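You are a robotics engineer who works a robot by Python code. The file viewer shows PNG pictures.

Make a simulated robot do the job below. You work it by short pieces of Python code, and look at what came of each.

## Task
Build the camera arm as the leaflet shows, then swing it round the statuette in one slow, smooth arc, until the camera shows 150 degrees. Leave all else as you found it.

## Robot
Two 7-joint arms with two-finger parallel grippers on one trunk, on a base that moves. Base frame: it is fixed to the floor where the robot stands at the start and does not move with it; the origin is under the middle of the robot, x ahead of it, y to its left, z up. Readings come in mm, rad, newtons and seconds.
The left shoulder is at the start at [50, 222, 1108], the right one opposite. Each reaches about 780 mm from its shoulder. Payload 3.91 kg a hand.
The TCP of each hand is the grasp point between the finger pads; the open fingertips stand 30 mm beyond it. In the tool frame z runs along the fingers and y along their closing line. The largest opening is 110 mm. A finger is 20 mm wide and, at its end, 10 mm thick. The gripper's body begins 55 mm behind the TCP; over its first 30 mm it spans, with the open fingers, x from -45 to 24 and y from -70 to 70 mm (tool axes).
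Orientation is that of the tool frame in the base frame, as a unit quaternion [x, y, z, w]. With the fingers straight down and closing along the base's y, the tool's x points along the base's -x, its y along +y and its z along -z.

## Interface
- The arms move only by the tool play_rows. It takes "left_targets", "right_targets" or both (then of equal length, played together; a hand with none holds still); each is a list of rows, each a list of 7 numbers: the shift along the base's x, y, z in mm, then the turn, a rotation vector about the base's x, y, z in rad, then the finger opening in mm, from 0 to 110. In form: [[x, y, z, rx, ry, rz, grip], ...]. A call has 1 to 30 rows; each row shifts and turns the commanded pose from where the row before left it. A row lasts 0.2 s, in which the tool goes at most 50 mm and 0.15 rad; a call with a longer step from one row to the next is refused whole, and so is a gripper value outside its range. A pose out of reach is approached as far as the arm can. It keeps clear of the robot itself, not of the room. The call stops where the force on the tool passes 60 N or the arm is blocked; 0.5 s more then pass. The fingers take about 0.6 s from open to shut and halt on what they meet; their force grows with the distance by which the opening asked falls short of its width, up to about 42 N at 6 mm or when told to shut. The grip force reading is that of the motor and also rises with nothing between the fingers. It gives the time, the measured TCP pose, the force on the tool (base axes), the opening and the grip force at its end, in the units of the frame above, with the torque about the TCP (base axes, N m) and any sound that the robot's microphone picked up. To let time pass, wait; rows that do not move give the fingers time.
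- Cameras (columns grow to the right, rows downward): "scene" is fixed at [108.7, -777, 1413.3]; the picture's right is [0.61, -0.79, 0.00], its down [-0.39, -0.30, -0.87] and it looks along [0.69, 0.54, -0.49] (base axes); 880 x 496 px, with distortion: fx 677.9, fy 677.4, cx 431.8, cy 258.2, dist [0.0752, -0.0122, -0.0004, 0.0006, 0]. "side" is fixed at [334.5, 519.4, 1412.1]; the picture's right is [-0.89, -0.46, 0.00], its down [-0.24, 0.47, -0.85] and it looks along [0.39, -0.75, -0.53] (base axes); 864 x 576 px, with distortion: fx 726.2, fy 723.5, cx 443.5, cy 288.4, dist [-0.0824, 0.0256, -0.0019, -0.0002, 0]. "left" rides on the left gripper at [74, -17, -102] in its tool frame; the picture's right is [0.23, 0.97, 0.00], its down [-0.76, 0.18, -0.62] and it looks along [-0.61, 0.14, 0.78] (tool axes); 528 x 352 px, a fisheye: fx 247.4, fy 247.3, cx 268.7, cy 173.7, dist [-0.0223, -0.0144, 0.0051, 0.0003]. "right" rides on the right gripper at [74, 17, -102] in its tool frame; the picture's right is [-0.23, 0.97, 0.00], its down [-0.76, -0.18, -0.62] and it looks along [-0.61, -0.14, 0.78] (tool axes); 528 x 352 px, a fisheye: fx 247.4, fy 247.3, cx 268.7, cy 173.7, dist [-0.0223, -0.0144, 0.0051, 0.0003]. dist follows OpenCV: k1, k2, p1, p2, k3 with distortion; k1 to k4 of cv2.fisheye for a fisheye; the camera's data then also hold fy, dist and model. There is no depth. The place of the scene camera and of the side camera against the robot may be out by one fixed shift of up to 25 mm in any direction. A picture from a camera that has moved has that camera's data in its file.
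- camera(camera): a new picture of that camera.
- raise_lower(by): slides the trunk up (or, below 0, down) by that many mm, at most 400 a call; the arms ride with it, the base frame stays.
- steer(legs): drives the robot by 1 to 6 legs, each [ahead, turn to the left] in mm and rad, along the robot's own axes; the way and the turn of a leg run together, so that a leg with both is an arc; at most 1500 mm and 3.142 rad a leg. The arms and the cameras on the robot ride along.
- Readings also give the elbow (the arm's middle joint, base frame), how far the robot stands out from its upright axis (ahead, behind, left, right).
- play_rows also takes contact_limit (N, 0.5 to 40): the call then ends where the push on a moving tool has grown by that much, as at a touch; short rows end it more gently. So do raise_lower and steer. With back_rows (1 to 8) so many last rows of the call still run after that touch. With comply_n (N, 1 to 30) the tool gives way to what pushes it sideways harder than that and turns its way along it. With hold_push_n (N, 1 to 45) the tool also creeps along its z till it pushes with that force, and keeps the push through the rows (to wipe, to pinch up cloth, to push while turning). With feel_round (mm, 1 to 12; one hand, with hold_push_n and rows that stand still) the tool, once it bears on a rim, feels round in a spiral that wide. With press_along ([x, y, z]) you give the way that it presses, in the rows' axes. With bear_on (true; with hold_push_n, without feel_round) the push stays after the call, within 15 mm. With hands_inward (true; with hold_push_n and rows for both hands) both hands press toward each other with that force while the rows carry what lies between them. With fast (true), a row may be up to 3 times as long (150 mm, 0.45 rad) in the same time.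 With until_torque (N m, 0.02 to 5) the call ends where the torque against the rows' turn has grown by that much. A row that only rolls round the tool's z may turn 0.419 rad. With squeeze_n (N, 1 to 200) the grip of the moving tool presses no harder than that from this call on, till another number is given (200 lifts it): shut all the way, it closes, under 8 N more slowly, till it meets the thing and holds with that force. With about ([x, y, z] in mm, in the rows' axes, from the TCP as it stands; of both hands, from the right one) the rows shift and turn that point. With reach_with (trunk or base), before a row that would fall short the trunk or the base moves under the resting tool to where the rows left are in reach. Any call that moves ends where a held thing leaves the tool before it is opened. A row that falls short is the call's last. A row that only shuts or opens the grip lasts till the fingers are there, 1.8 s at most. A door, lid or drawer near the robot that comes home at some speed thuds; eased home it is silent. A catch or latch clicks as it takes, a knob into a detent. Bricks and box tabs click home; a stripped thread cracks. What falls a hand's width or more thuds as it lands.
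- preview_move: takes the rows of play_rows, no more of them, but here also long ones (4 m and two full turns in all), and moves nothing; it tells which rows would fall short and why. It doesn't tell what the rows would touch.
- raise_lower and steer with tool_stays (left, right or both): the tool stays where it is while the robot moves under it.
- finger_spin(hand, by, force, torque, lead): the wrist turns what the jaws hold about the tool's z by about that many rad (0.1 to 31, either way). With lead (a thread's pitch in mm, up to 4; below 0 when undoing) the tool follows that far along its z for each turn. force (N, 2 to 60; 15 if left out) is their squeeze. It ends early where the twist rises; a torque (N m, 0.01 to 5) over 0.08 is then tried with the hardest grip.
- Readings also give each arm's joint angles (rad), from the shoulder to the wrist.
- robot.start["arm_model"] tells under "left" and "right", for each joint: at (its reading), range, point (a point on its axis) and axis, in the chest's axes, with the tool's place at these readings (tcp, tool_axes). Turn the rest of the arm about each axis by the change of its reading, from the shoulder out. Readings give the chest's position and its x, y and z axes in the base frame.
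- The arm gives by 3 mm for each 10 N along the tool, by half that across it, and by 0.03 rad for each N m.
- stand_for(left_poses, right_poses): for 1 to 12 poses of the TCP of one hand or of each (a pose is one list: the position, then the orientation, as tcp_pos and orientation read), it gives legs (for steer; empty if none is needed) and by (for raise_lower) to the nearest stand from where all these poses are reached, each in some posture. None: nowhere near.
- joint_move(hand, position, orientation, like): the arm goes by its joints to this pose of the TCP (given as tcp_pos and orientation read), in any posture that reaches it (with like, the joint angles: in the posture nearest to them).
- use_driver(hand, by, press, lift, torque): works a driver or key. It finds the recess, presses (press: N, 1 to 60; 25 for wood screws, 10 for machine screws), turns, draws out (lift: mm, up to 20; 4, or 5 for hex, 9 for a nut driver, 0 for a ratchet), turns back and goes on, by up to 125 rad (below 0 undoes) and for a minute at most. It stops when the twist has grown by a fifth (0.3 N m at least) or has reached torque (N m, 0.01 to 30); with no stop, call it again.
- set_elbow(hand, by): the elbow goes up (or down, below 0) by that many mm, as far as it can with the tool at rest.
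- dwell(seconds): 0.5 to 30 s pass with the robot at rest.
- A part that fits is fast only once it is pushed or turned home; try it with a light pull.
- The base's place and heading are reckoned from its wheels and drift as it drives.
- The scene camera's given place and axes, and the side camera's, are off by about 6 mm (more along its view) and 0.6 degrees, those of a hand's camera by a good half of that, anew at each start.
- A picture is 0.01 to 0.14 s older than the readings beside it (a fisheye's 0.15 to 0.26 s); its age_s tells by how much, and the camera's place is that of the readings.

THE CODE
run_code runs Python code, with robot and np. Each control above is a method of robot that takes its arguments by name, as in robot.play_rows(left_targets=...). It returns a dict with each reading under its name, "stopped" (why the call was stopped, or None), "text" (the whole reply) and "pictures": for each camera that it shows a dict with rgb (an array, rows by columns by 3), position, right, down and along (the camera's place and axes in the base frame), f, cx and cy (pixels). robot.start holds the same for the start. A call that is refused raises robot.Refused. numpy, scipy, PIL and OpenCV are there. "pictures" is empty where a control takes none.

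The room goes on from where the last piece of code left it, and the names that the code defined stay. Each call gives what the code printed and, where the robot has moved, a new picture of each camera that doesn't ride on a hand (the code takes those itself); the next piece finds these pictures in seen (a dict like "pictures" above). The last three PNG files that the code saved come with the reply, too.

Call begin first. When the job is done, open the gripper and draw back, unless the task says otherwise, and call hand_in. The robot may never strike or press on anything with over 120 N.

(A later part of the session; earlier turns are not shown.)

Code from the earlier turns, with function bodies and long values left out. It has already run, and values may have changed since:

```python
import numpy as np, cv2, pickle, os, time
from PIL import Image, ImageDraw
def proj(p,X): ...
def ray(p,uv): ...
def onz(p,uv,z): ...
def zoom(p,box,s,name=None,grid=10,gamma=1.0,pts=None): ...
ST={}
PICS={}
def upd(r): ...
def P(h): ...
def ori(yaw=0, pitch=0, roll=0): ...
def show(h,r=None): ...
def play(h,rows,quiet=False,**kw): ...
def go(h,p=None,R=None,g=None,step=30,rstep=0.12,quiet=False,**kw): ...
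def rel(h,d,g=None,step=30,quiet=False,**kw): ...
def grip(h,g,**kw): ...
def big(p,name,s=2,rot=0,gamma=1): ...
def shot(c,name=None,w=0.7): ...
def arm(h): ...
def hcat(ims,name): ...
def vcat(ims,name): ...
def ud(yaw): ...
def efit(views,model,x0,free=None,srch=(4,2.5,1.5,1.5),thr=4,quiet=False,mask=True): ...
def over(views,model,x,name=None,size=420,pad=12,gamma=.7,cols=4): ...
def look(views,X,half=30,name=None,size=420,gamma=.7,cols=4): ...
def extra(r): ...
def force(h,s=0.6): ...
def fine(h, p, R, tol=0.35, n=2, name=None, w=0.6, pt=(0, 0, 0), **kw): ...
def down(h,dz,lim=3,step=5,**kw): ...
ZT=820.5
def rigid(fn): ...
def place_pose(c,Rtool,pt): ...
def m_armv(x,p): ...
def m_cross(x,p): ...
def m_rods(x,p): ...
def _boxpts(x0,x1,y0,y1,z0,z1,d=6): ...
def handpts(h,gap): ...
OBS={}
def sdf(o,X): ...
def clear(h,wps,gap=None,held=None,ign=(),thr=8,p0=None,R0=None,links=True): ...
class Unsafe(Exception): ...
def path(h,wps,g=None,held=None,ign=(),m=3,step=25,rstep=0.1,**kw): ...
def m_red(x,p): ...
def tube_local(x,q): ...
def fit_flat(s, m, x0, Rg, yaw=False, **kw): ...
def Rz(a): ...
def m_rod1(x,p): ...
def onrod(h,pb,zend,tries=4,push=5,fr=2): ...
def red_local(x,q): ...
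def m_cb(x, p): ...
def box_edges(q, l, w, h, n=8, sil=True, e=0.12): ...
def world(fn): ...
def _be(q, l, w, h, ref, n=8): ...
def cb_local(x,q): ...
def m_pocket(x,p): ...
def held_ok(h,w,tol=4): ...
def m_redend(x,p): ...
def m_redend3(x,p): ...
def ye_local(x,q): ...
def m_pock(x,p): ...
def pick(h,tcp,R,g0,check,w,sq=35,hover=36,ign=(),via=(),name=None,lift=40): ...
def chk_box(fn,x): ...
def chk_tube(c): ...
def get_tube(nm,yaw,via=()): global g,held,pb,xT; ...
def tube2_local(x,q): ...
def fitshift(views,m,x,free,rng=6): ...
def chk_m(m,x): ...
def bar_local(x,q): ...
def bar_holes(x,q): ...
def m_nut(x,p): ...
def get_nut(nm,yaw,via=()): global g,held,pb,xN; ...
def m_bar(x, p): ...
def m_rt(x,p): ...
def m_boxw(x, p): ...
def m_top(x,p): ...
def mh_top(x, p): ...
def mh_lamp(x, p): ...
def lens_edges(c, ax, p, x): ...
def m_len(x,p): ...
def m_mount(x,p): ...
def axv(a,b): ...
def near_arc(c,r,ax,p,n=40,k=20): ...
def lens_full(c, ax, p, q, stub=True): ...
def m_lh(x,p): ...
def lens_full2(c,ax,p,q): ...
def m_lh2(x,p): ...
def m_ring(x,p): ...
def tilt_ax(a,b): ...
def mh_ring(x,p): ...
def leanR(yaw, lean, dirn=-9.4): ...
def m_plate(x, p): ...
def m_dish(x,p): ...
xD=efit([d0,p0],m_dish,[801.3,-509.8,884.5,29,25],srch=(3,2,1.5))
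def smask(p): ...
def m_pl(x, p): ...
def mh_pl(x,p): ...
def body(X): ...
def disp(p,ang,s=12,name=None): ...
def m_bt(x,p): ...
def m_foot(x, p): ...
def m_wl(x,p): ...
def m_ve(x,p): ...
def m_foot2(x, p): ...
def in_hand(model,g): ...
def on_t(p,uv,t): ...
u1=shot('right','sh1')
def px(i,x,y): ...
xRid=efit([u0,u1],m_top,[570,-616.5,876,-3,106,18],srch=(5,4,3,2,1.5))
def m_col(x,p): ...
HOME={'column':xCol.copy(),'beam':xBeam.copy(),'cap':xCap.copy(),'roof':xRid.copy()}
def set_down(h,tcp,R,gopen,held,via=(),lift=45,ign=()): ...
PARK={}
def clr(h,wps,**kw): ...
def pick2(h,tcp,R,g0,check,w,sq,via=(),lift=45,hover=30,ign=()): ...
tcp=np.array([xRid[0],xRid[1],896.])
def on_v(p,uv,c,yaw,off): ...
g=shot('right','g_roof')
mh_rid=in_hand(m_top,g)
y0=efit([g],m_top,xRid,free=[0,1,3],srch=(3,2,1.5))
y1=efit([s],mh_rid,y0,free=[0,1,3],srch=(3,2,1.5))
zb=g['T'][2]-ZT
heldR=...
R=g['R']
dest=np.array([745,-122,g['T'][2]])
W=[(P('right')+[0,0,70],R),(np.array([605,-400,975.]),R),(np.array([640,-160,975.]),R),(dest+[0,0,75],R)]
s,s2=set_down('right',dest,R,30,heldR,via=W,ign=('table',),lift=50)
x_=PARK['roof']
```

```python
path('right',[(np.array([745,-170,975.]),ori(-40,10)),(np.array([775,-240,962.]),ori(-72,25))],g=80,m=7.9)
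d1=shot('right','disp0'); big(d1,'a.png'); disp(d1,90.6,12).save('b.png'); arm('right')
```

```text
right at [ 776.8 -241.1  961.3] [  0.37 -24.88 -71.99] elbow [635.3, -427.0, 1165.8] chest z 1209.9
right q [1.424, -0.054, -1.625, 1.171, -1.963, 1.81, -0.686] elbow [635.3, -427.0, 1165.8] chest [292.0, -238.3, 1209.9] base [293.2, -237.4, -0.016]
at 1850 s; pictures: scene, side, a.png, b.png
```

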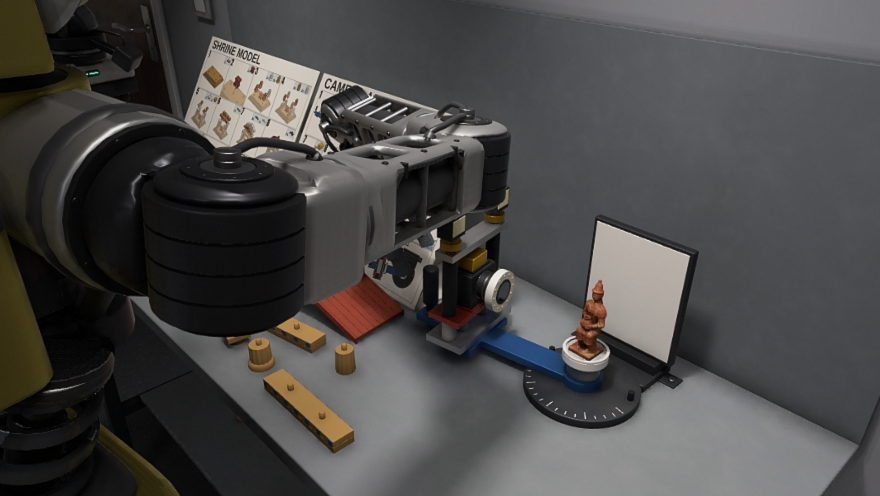

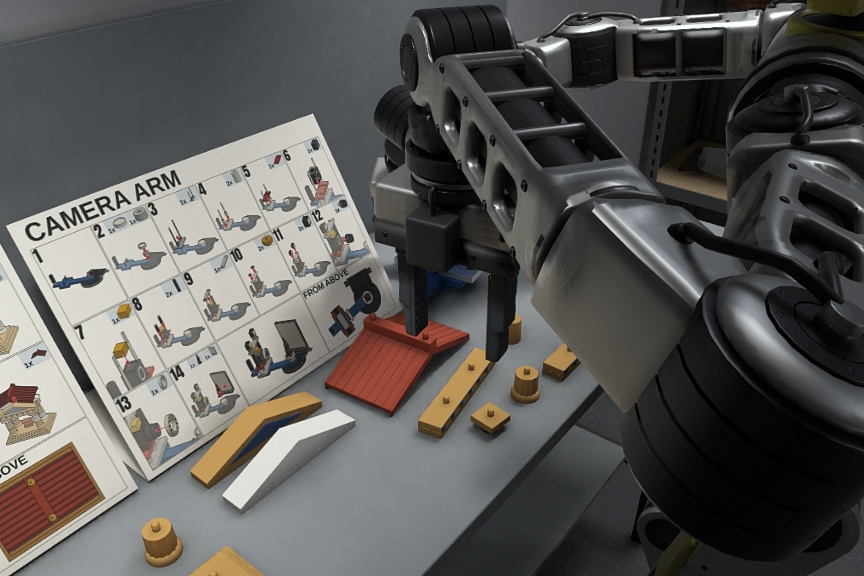

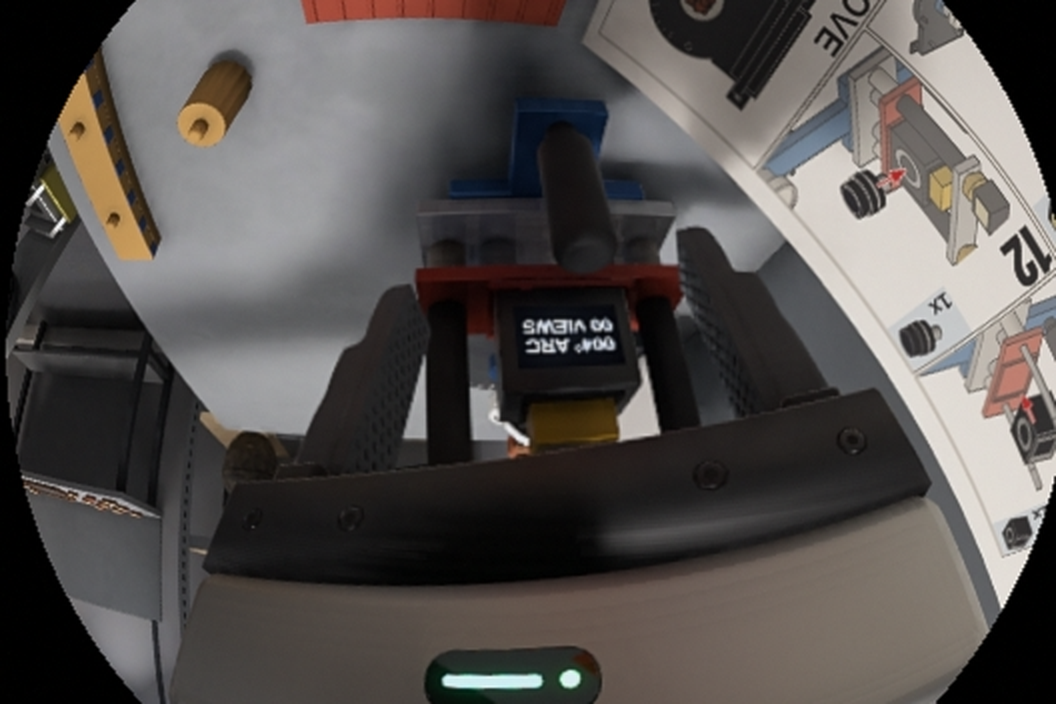

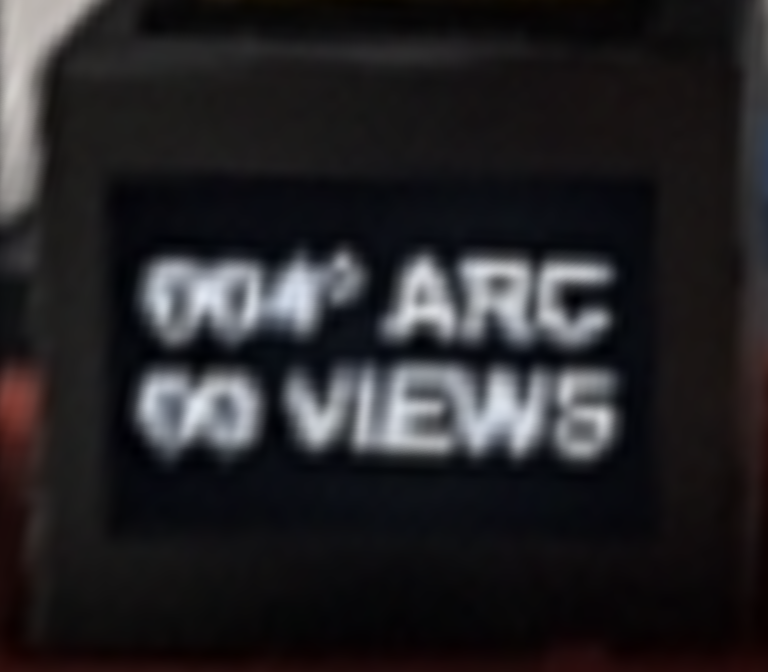

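```python
def polar(p,z,c=(801.3,-509.8),r0=40,r1=100,a0=40,a1=300,sa=6,sr=5):
    A,Rr=np.meshgrid(np.radians(np.arange(a0,a1,1/sa)),np.arange(r1,r0,-1/sr)); X=np.c_[c[0]+Rr.ravel()*np.cos(A.ravel()),c[1]+Rr.ravel()*np.sin(A.ravel()),np.full(A.size,z)]
    q=proj(p,X).astype(np.float32); im=cv2.remap(p['rgb'],q[:,0].reshape(A.shape),q[:,1].reshape(A.shape),cv2.INTER_CUBIC); im=Image.fromarray((255*(im/255.)**.7).astype(np.uint8)); d=ImageDraw.Draw(im)
    for a in range(a0,a1,10): d.line([(a-a0)*sa,0,(a-a0)*sa,10],fill=(255,255,0)); d.text(((a-a0)*sa+2,10),str(a),fill=(255,255,0))
    return im
vcat([polar(PICS[k],830.7) for k in('st_up','nutF_h','thread')]+[polar(PICS['bd_c1'],830.7,c=(800.7,-510.8))],'a.png')
a=robot.start['pictures']['scene']; b=seen['scene']
hcat([zoom(a,[405,255,505,365],7,gamma=.6),zoom(b,[405,255,505,365],7,gamma=.6)],'b.png')
```

```text
at 1850 s; pictures: a.png, b.png
```

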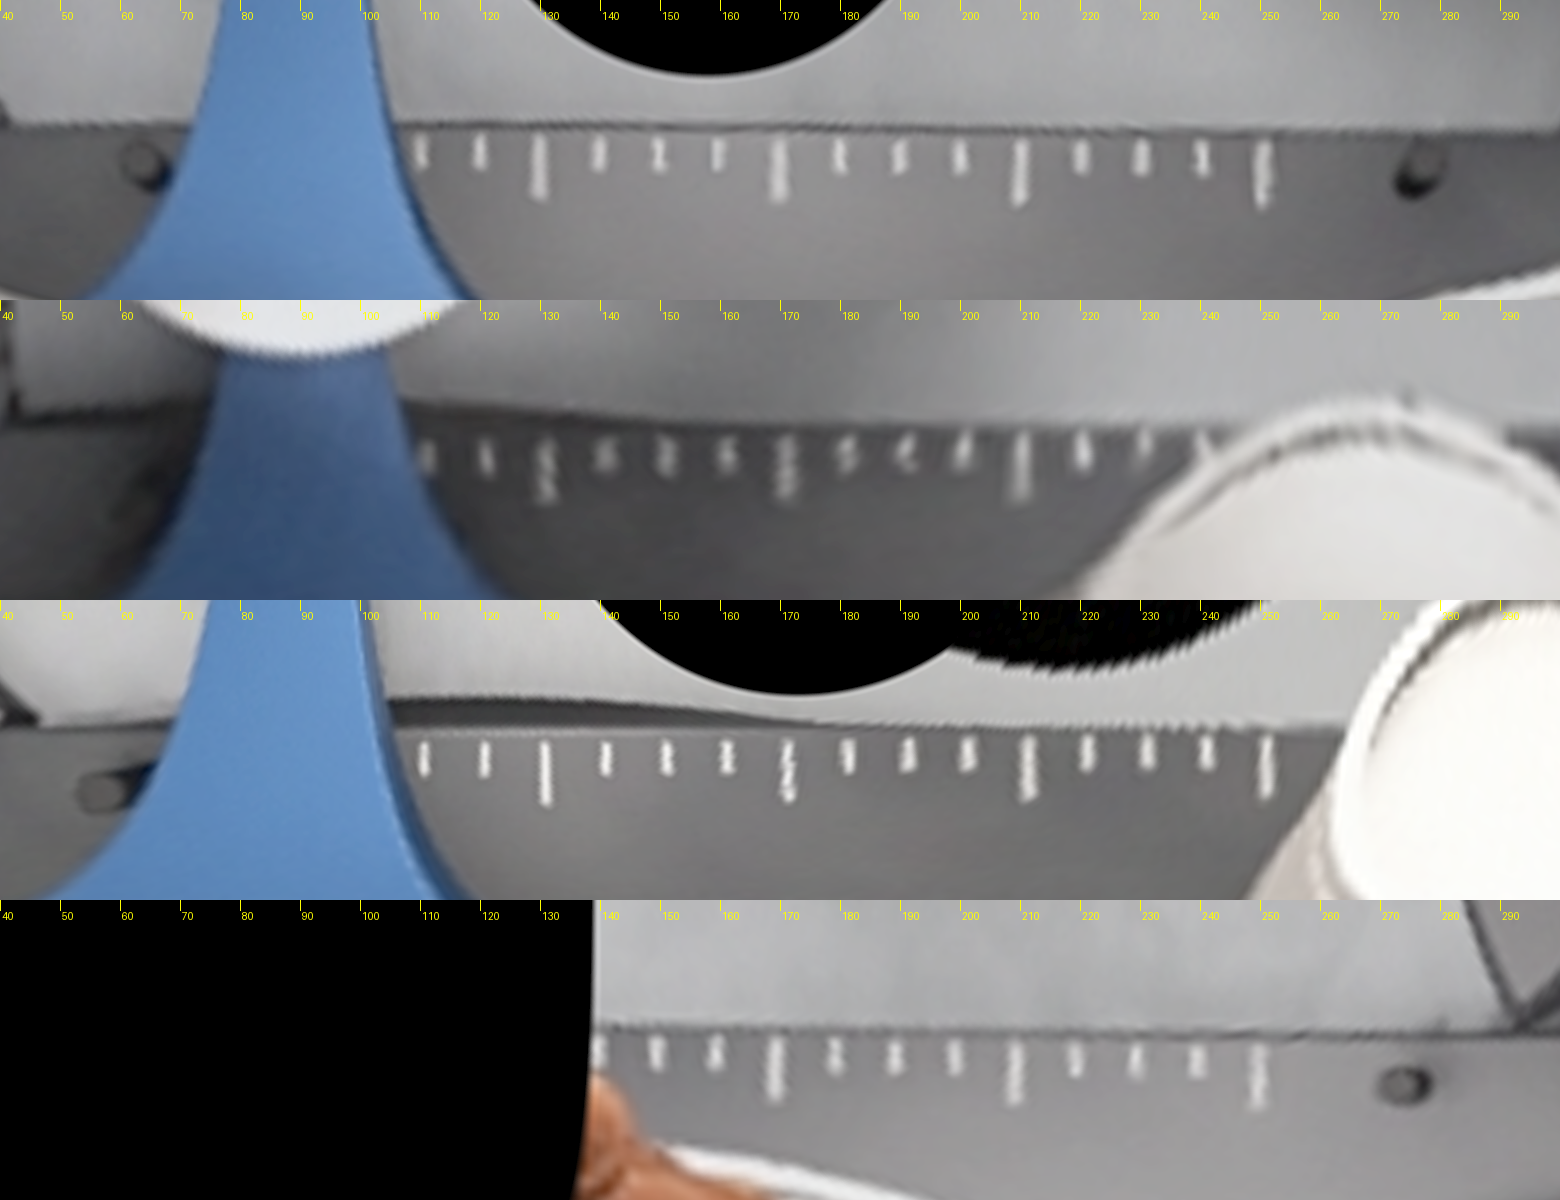

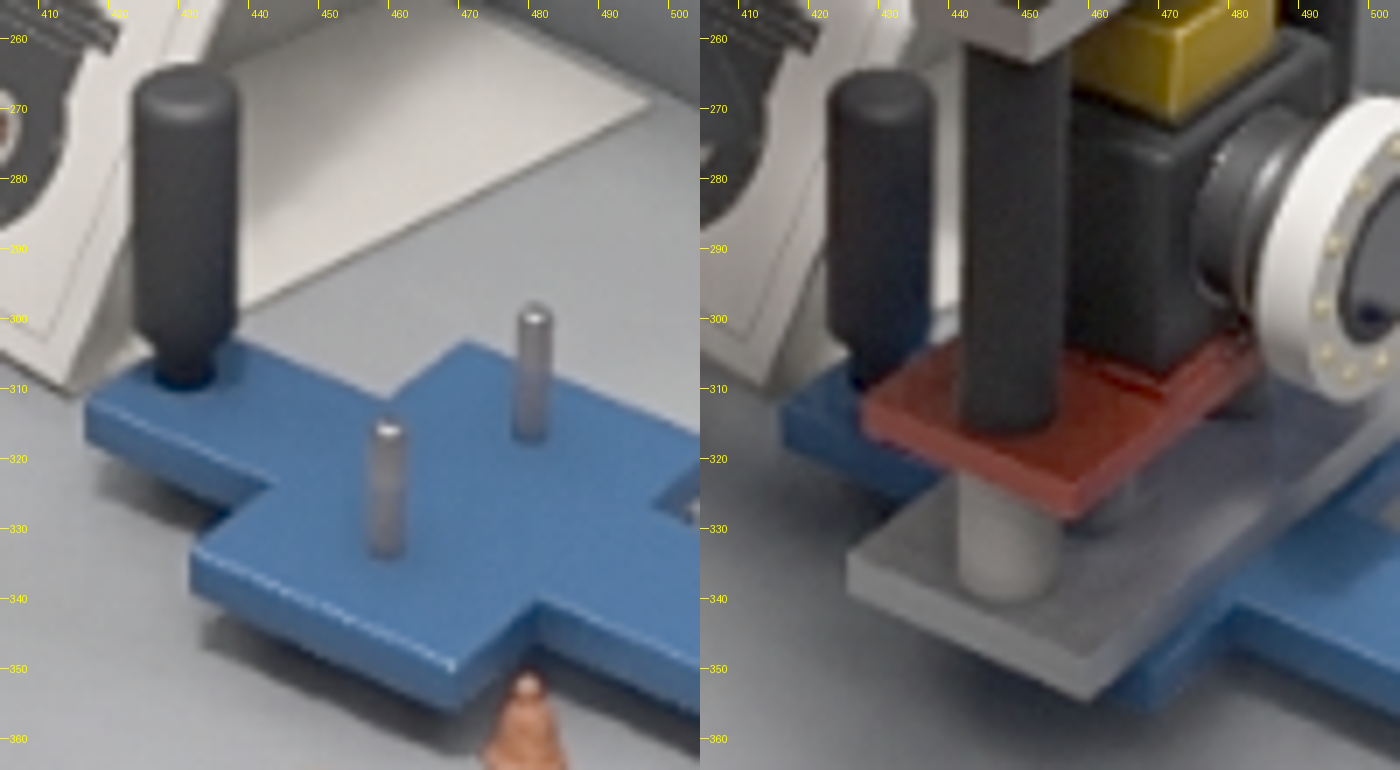

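```python
import os,glob
print(sorted(glob.glob('*.png'))[:300])
show('right'); show('left')
for k in ['clock','robot x, y, heading','chest position','trunk travel left (down, up)','stands out']: print(k,ST[k])
ps=shot('scene','sc.png',1.0); pr=shot('right','r.png',1.0); pd_=shot('side','sd.png',1.0)
```

```text
['a.png', 'b.png', 'c.png', 'left.png', 'right.png']
right p [ 776.6 -240.8  961.6] rpy [  0.24 -24.76 -71.73] F [0.2, 1.0, 0.0] T [-0.01, 0.01, 0.02] gap 80.6 gf 0.0 t 1849.8 
left p [ 553.7  103.2 1096.9] rpy [ 0.08  0.08 88.95] F [0.7, 0.1, 0.5] T [-0.02, 0.0, 0.0] gap 59.6 gf 0.1 t 1849.8 
clock 1849.8
robot x, y, heading [293.2, -237.4, -0.016]
chest position [292.0, -238.3, 1209.9]
trunk travel left (down, up) [-451.0, 31.0]
stands out [538.0, 293.0, 585.0, 293.0]
at 1853 s; pictures: scene, side
```

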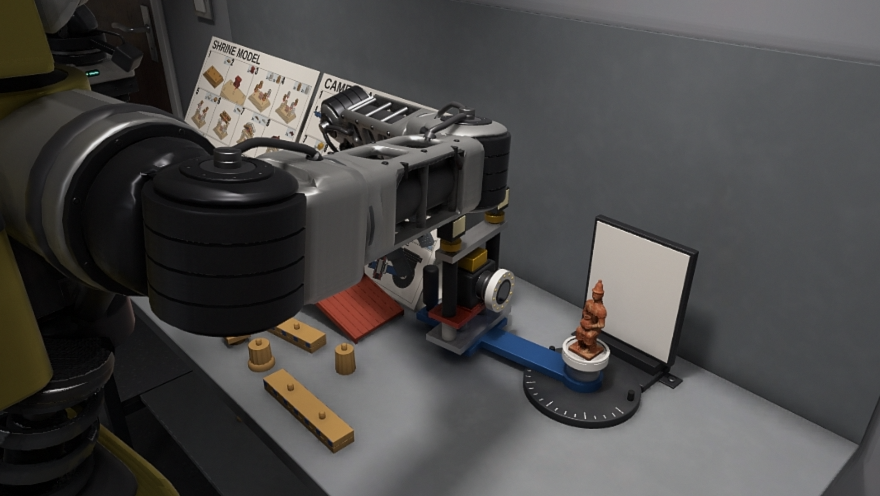

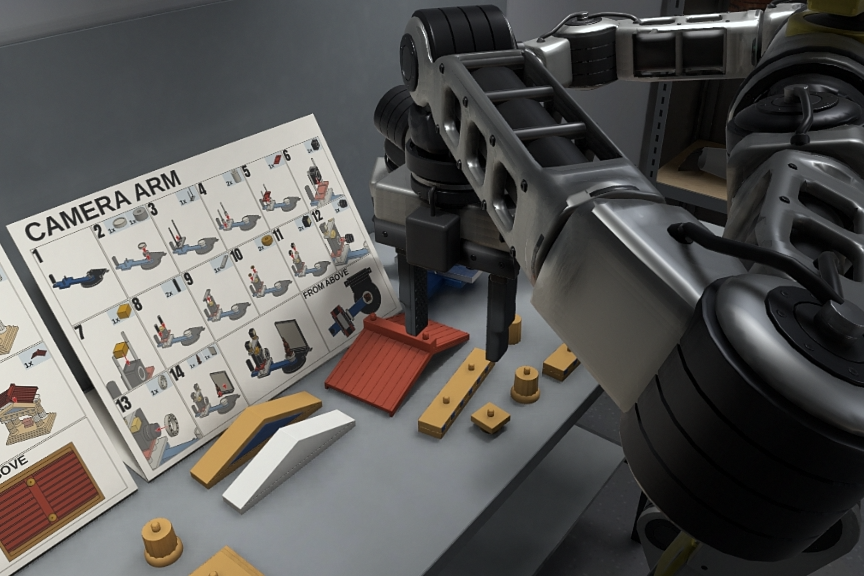

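```python
print(type(pr), pr.keys() if isinstance(pr,dict) else '')
big(pr,'a.png',2)
disp(pr,90.6,12,'b.png')
import dis
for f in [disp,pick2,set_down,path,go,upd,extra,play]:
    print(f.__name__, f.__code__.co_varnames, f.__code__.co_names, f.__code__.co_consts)
```

```text
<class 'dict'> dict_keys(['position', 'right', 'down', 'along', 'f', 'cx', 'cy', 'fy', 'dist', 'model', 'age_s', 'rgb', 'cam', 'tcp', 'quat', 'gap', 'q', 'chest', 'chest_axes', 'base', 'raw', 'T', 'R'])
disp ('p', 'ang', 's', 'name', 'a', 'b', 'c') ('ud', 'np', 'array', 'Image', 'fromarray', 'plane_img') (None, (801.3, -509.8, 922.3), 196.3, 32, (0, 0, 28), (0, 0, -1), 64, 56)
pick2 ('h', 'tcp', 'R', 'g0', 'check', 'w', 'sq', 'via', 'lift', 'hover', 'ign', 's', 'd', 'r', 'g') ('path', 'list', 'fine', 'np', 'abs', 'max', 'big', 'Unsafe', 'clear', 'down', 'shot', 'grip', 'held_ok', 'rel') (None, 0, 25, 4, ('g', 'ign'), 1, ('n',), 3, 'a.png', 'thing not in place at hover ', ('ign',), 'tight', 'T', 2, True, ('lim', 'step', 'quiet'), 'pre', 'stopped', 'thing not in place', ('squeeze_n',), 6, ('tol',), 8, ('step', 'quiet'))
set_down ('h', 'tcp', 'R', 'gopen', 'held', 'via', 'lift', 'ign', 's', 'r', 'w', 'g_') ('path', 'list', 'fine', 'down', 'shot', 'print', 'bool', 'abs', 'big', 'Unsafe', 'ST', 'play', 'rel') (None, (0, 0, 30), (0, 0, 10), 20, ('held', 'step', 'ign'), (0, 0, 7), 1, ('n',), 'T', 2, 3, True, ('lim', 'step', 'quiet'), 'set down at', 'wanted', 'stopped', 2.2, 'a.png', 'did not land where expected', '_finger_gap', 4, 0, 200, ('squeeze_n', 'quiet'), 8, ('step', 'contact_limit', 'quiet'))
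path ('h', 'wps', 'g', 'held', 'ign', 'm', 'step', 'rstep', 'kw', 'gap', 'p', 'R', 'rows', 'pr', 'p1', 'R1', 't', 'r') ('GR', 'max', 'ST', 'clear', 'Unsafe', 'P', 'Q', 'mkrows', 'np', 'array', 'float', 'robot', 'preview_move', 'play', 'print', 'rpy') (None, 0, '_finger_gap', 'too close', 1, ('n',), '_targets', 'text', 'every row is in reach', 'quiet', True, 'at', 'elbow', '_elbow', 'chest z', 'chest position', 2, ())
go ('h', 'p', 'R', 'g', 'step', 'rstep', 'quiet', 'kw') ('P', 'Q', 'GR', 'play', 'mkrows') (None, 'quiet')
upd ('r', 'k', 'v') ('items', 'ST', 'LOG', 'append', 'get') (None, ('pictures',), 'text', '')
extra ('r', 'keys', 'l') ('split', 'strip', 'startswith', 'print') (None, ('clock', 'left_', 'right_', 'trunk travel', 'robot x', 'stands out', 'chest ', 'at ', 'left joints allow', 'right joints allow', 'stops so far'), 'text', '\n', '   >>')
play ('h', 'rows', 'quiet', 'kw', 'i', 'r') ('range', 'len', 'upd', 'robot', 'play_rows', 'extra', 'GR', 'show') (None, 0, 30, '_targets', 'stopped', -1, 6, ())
at 1853 s; pictures: a.png
```

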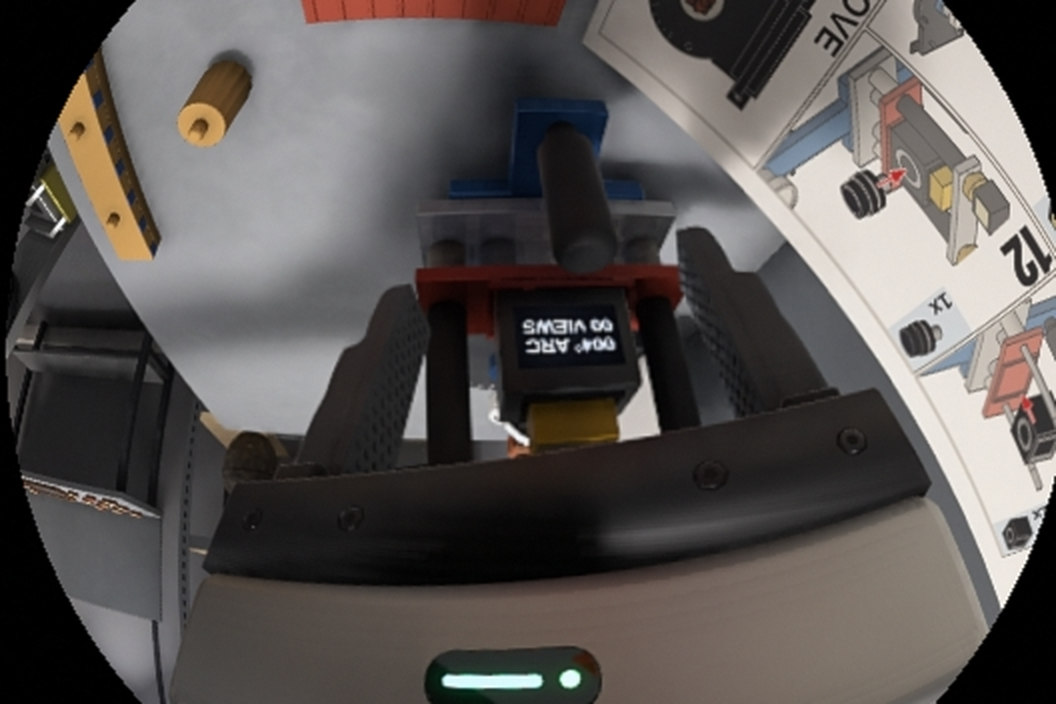

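```python
path('right',[((765,-205,968),ori(-60,18)),((745,-170,985),ori(-40,10)),((700,-200,1075),ori(-40,0))],g=60)
PV=np.array([800.8,-510.8]); RH=255.6
for hd in (-0.016,-0.166):
  for back in (0,20,40):
    b=np.array([293.2,-237.4])-back*np.array([np.cos(hd),np.sin(hd)])
    S=b+np.array([[np.cos(hd),-np.sin(hd)],[np.sin(hd),np.cos(hd)]])@np.array([50,-222.2])
    for cz in (1180,1238):
        d=[np.linalg.norm(np.r_[PV+RH*ud(f)[:2]-S,922+190-cz]) for f in (87,120,150,175,210,242)]
        print(hd,back,cz,np.round(S),np.round(d))
```

```text
right at [ 699.5 -198.2 1076. ] [ -0.03  -0.25 -39.77] elbow [638.4, -476.1, 1218.7] chest z 1210.1
Traceback (most recent call last):
  File "code214", line 8, in <module>
    d=[np.linalg.norm(np.r_[PV+RH*ud(f)[:2]-S,922+190-cz]) for f in (87,120,150,175,210,242)]
                               ~~^~~~~~~~~~
TypeError: can't multiply sequence by non-int of type 'float'
at 1856 s; pictures: scene, side
```

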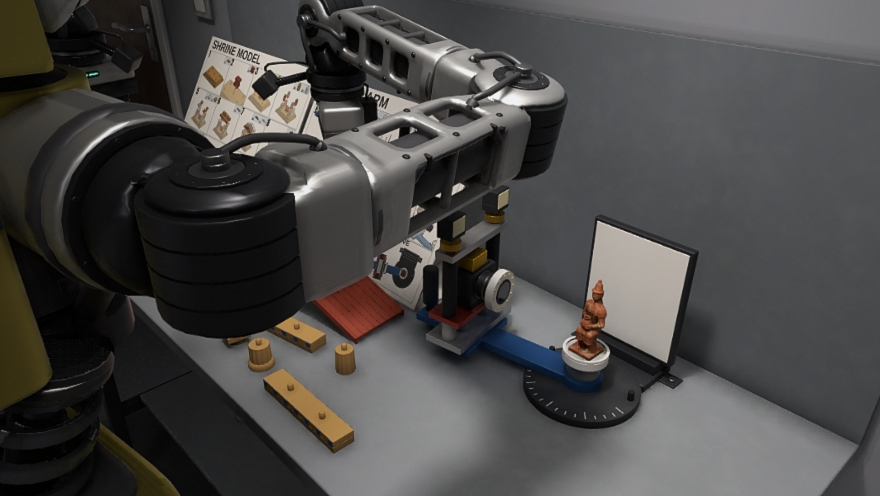

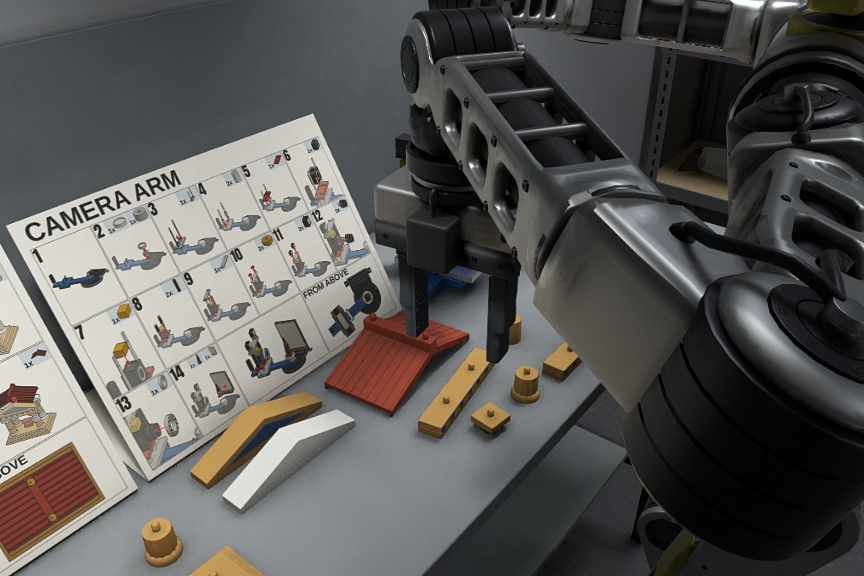

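```python
print(ud(30))
def er(f): return np.array([np.cos(np.radians(f)),np.sin(np.radians(f)),0.])
for hd in (-0.016,-0.166):
  for back in (0,20,40):
    b=np.array([293.2,-237.4])-back*np.array([np.cos(hd),np.sin(hd)])
    S=b+np.array([[np.cos(hd),-np.sin(hd)],[np.sin(hd),np.cos(hd)]])@np.array([50,-222.2])
    for cz in (1180,1238):
        d=[np.linalg.norm(np.r_[PV+RH*er(f)[:2]-S,922+190-cz]) for f in (87,120,150,175,210,242)]
        print(hd,back,cz,np.round(S),np.round(d))
H=handpts('right',40)
print(type(H), {k:(np.round(v.min(0),1),np.round(v.max(0),1)) for k,v in H.items()} if isinstance(H,dict) else None)
```

```text
(array([0.87, 0.5 , 0.  ]), array([-0.5 ,  0.87,  0.  ]))
-0.016 0 1180 [ 340. -460.] [521. 381. 261. 219. 306. 444.]
-0.016 0 1238 [ 340. -460.] [532. 395. 282. 244. 324. 457.]
-0.016 20 1180 [ 320. -460.] [539. 398. 279. 238. 322. 460.]
-0.016 20 1238 [ 320. -460.] [550. 412. 299. 261. 339. 472.]
-0.016 40 1180 [ 300. -460.] [558. 416. 298. 257. 339. 476.]
-0.016 40 1238 [ 300. -460.] [568. 429. 316. 278. 355. 488.]
-0.166 0 1180 [ 306. -465.] [554. 413. 294. 251. 331. 468.]
-0.166 0 1238 [ 306. -465.] [564. 426. 312. 272. 348. 480.]
-0.166 20 1180 [ 286. -462.] [571. 429. 311. 270. 349. 486.]
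-0.166 20 1238 [ 286. -462.] [581. 442. 329. 290. 365. 497.]
-0.166 40 1180 [ 266. -458.] [588. 445. 329. 290. 368. 504.]
-0.166 40 1238 [ 266. -458.] [598. 458. 346. 308. 383. 515.]
<class 'dict'> {'finger': (array([-14., -40., -55.,   0.]), array([14., 40., 30.,  0.])), 'body': (array([ -45.,  -64., -100.,    0.]), array([ 25.,  64., -55.,   0.])), 'cam': (array([  38.,    9., -126.,    7.]), array([  81. ,   18.5, -113. ,   20. ])), 'wrist': (array([   0,    0, -190,   35]), array([   0,    0, -110,   58]))}
at 1856 s; pictures: none, as the robot has not moved
```

```python
r=robot.raise_lower(by=25); upd(r); extra(r)
r=robot.steer(legs=[[0,-0.075]]); upd(r); extra(r)
arm('right'); show('right'); show('left')
```

```text
right q [1.587, 0.105, -1.4, 1.539, -1.562, 1.749, -1.019] elbow [618.6, -500.6, 1240.8] chest [292.7, -238.5, 1231.3] base [294.9, -237.1, -0.085]
right p [ 701.4 -230.  1100. ] rpy [ -0.17  -0.19 -44.16] F [-0.4, 0.6, -0.7] T [0.02, 0.02, 0.0] gap 59.5 gf 0.0 t 1857.9 
left p [ 576.6   84.2 1121.7] rpy [ 0.16  0.01 84.89] F [0.8, 0.1, 0.2] T [0.01, -0.01, 0.0] gap 59.6 gf 0.1 t 1857.9
at 1858 s; pictures: scene, side
```

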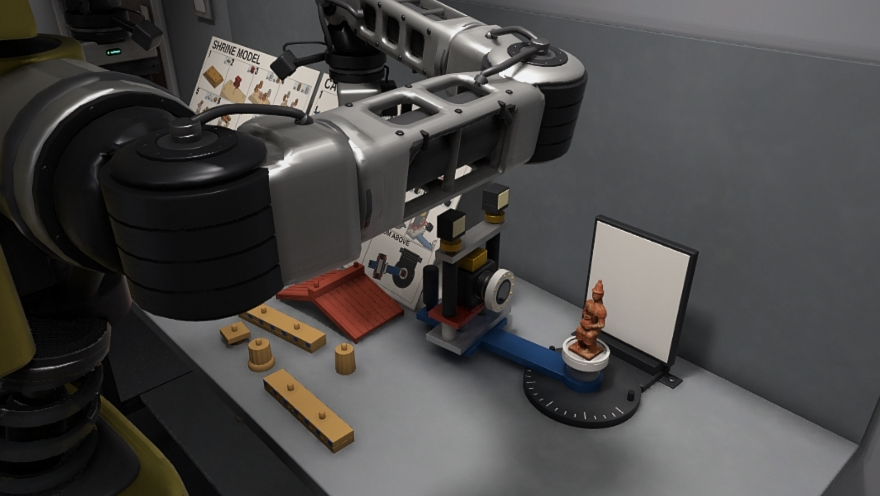

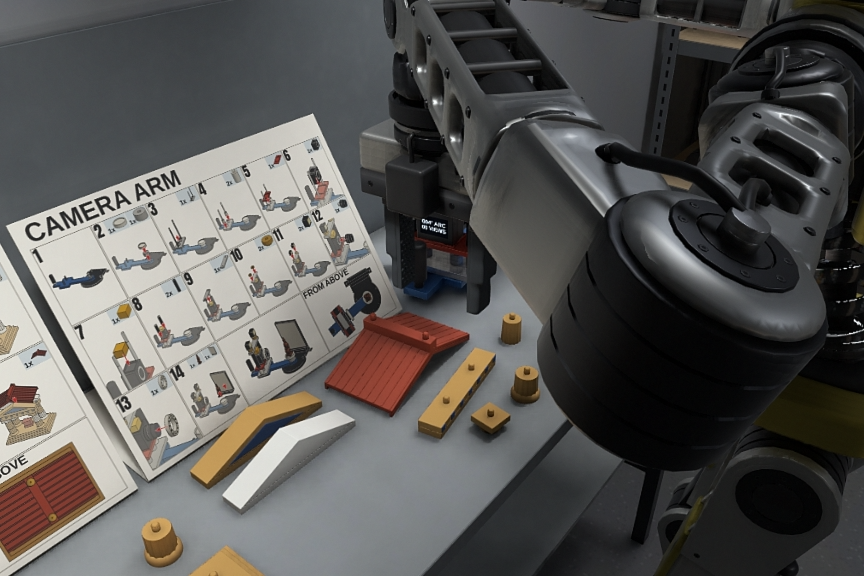

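```python
VP=[]
path('right',[((660,-400,1100),ori(-20,0)),((715,-500,1010),ori(-5,0))],g=90,m=6)
VP.append(shot('right'))
path('right',[((745,-590,1010),ori(50,0))],m=6)
VP.append(shot('right'))
path('right',[((725,-560,990),ori(25,5))],m=6)
VP.append(shot('right'))
xD2=efit(VP,m_dish,xD)
print(xD2)
over(VP,m_dish,xD2 if not isinstance(xD2,tuple) else xD2[0],'a.png')
big(VP[2],'b.png',2)
```

```text
right at [ 715.8 -496.3 1008.7] [ 0.12 -0.22 -4.93] elbow [504.7, -698.1, 1199.8] chest z 1231.0
Traceback (most recent call last):
  File "code217", line 4, in <module>
    path('right',[((745,-590,1010),ori(50,0))],m=6)
    ~~~~^^^^^^^^^^^^^^^^^^^^^^^^^^^^^^^^^^^^^^^^^^^
Unsafe: right hand would fall short: row 1 (row 1: joint 7 at its end (1 is at the shoulder); short by 38.0 mm and 0.367 rad; another posture of the arm reaches the last pose; with reach_with the robot looks for a place from which the rows are in reach)
at 1862 s; pictures: scene, side
```

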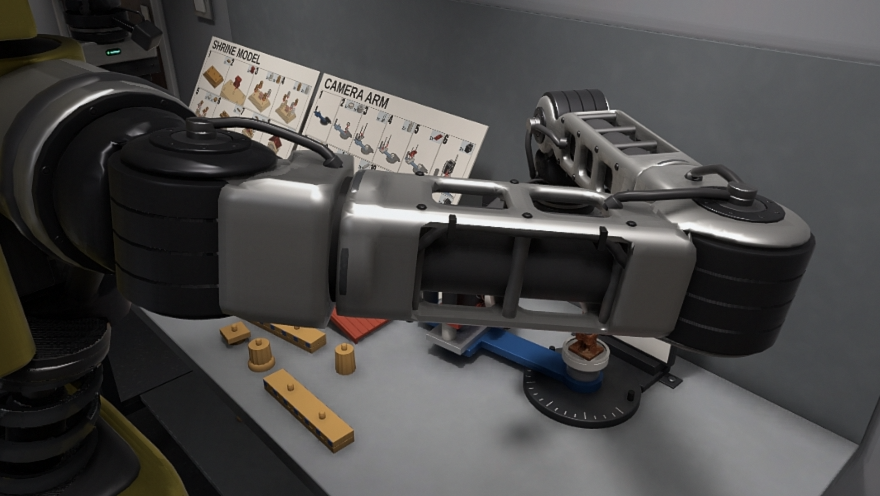

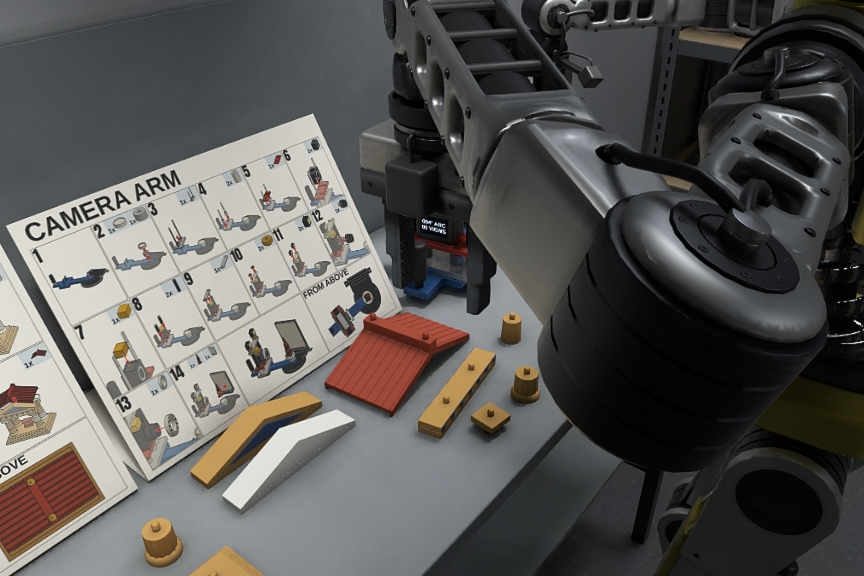

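```python
path('right',[((725,-575,1000),ori(-5,0))],m=6)
VP.append(shot('right'))
path('right',[((715,-500,1010),ori(-15,0)),((725,-460,1010),ori(-40,0))],m=6)
VP.append(shot('right'))
path('right',[((705,-500,955),ori(-10,5))],m=6)
VP.append(shot('right'))
xD2=efit(VP,m_dish,xD)
print(xD2)
over(VP,m_dish,xD2 if not isinstance(xD2,tuple) else xD2[0],'a.png')
big(VP[3],'b.png',2)
```

```text
right at [ 725.3 -577.6 1002.8] [-0.12  0.22 -4.93] elbow [474.8, -719.9, 1201.0] chest z 1231.0
right at [ 722.  -459.6 1009.3] [  0.15  -0.07 -40.39] elbow [530.5, -677.9, 1199.4] chest z 1229.6
right at [ 706.5 -501.7  951.9] [ 0.07 -4.94 -9.53] elbow [492.0, -706.8, 1182.3] chest z 1229.6
fit [ 800.63 -509.1   885.41   29.13   29.14] n 269 / 352 mad 0.26
[ 800.63 -509.1   885.41   29.13   29.14]
at 1869 s; pictures: scene, side, a.png, b.png
```

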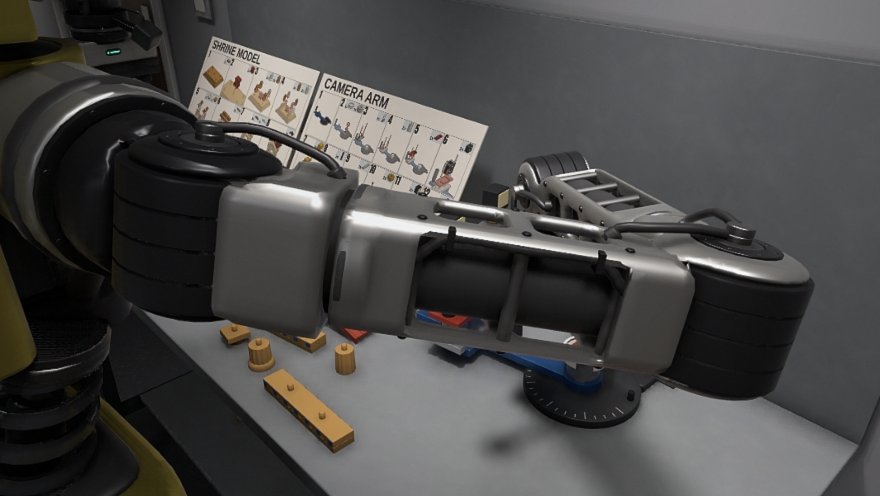

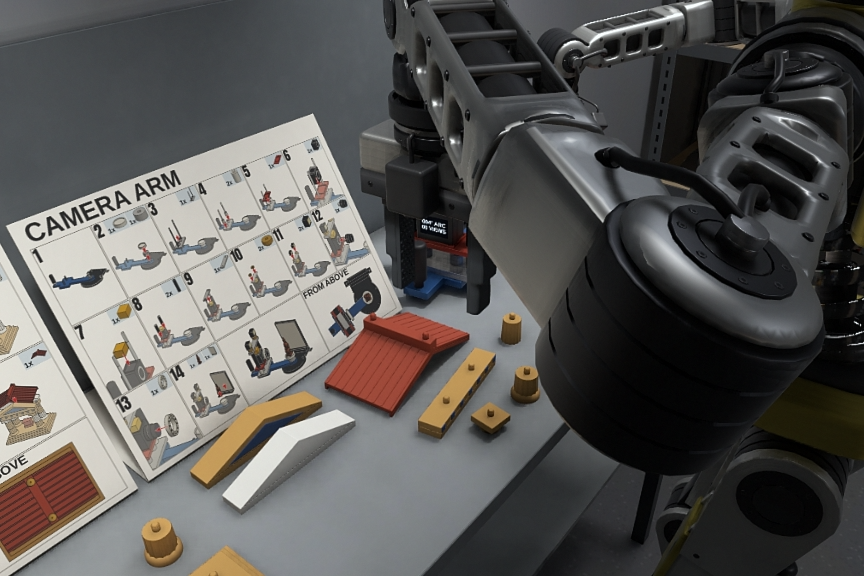

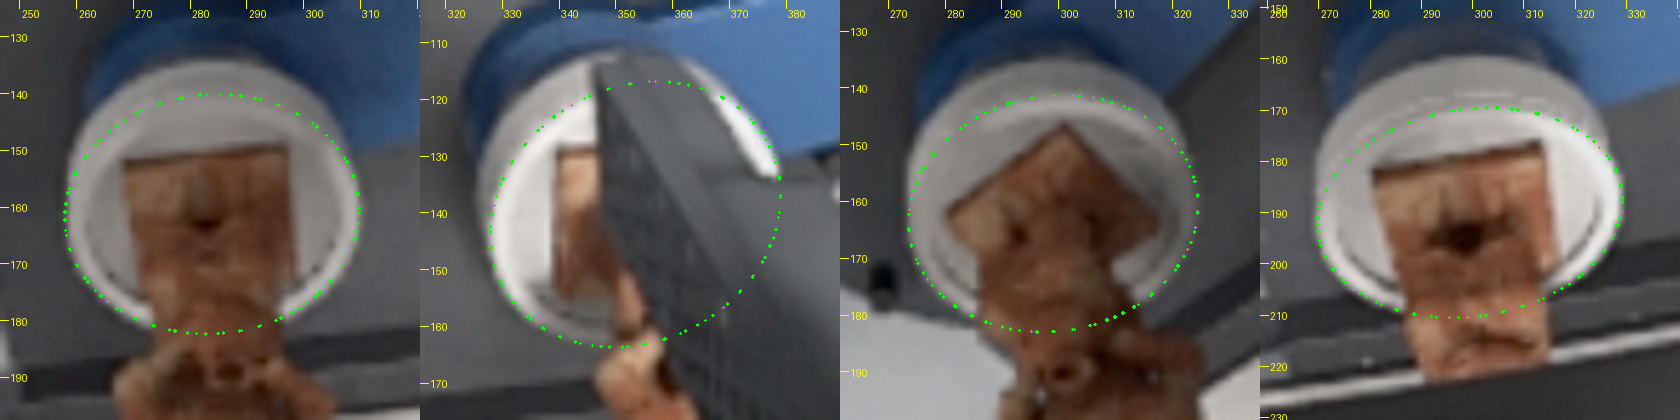

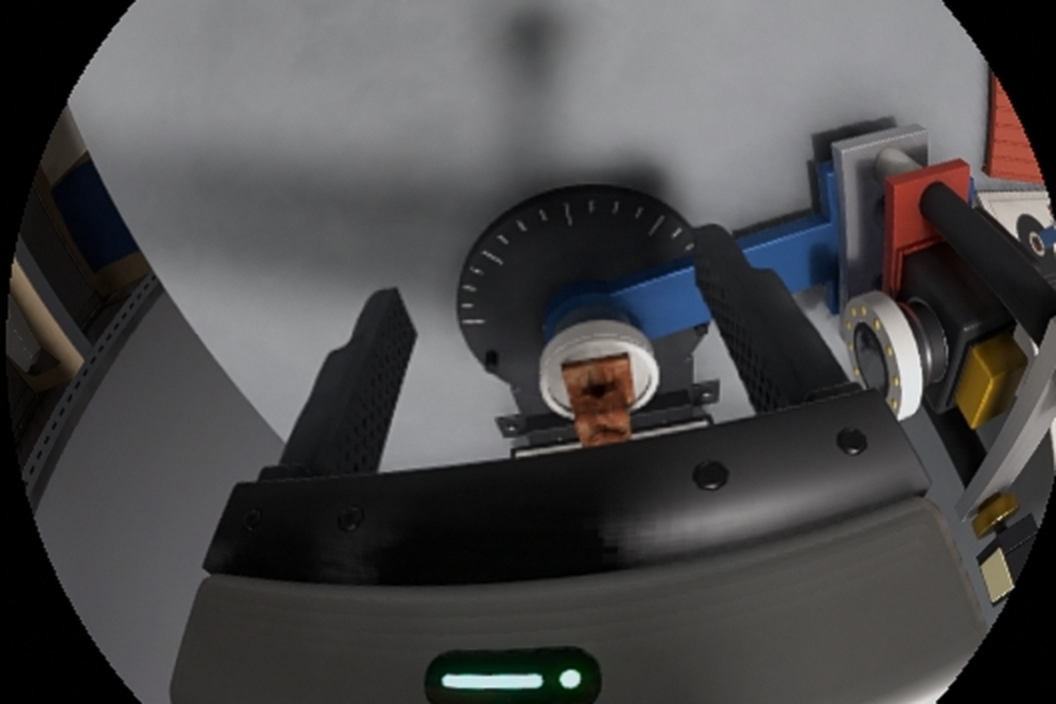

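```python
p=VP[3]
def m_disc(x,p):
    c=p['position']; a=np.degrees(np.arctan2(c[1]-x[1],c[0]-x[0]))%360
    out=[]
    for f in np.arange(125,290,3.):
        e=er(f); X=np.array([x[0],x[1],0])+x[2]*e
        facing=np.dot(np.array(c)[:2]-X[:2],e[:2])
        z=x[4] if facing>0 else x[3]
        out.append(np.r_[X[0],X[1],z,-e[1],e[0],0])
    return np.array(out)
print(onz(p,(294,92),820.5),onz(p,(229,150),832))
xs=efit(VP,m_disc,[800.5,-509.6,80,832,820.5],free=[0,1,2,3])
over(VP,m_disc,xs,'a.png')
im=polar(p,832,c=tuple(xs[:2]),r0=40,r1=95,a0=90,a1=300); im.save('b.png')
```

```text
[ 730.53 -484.17  820.5 ] [ 762.53 -571.99  832.  ]
fit [ 800.3  -509.14   74.47  831.78  820.5 ] n 220 / 220 mad 0.18
at 1869 s; pictures: a.png, b.png
```

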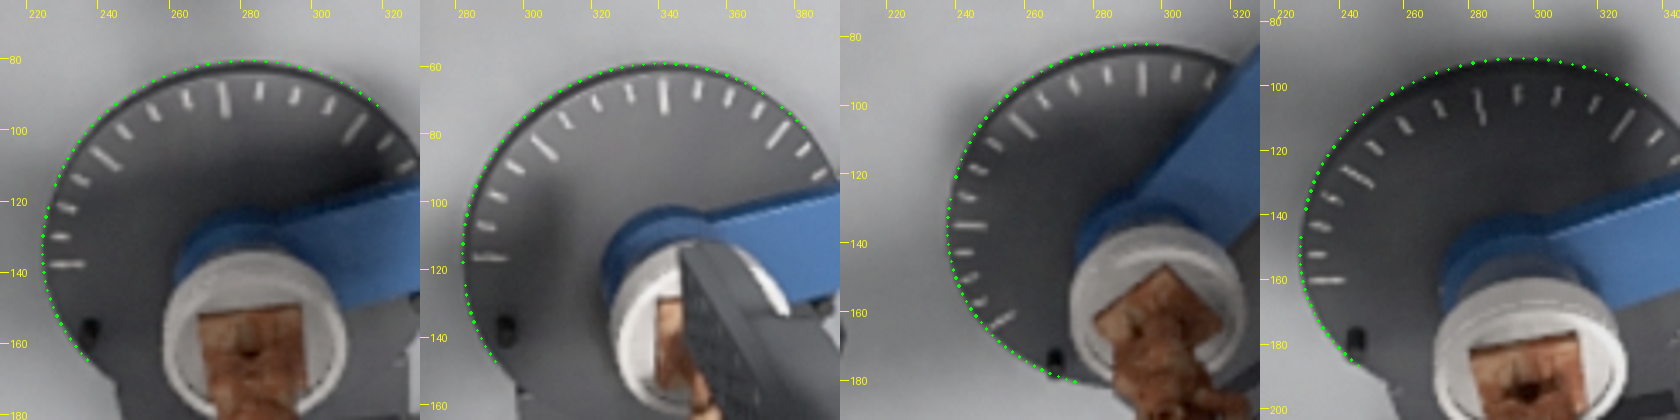

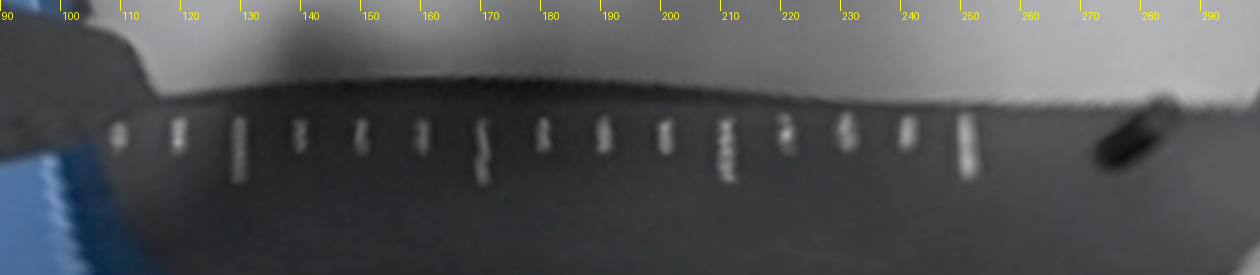

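```python
PV=np.array([800.7,-509.2])
VH=[]
path('right',[((680,-490,1000),ori(-10,0)),((640,-380,1090),ori(-20,0)),((700,-215,1090),ori(-25,0)),((745,-215,965),ori(-30,0))],g=80,m=6)
VH.append(shot('right'))
path('right',[((775,-222,955),ori(-70,10))],m=6)
VH.append(shot('right'))
path('right',[((800,-222,955),ori(-100,10))],m=6)
VH.append(shot('right'))
look(VH,(799,-254,885),60,'a.png',size=560)
```

```text
right at [ 744.4 -215.6  969.4] [  0.11   0.03 -30.13] elbow [618.5, -476.1, 1190.3] chest z 1229.9
right at [ 774.4 -220.   952.9] [ -0.31 -10.16 -70.03] elbow [616.7, -435.9, 1186.4] chest z 1229.9
right at [ 799.6 -224.4  956.5] [  -0.01   -9.85 -100.26] elbow [613.7, -398.2, 1183.7] chest z 1229.9
at 1880 s; pictures: scene, side, a.png
```

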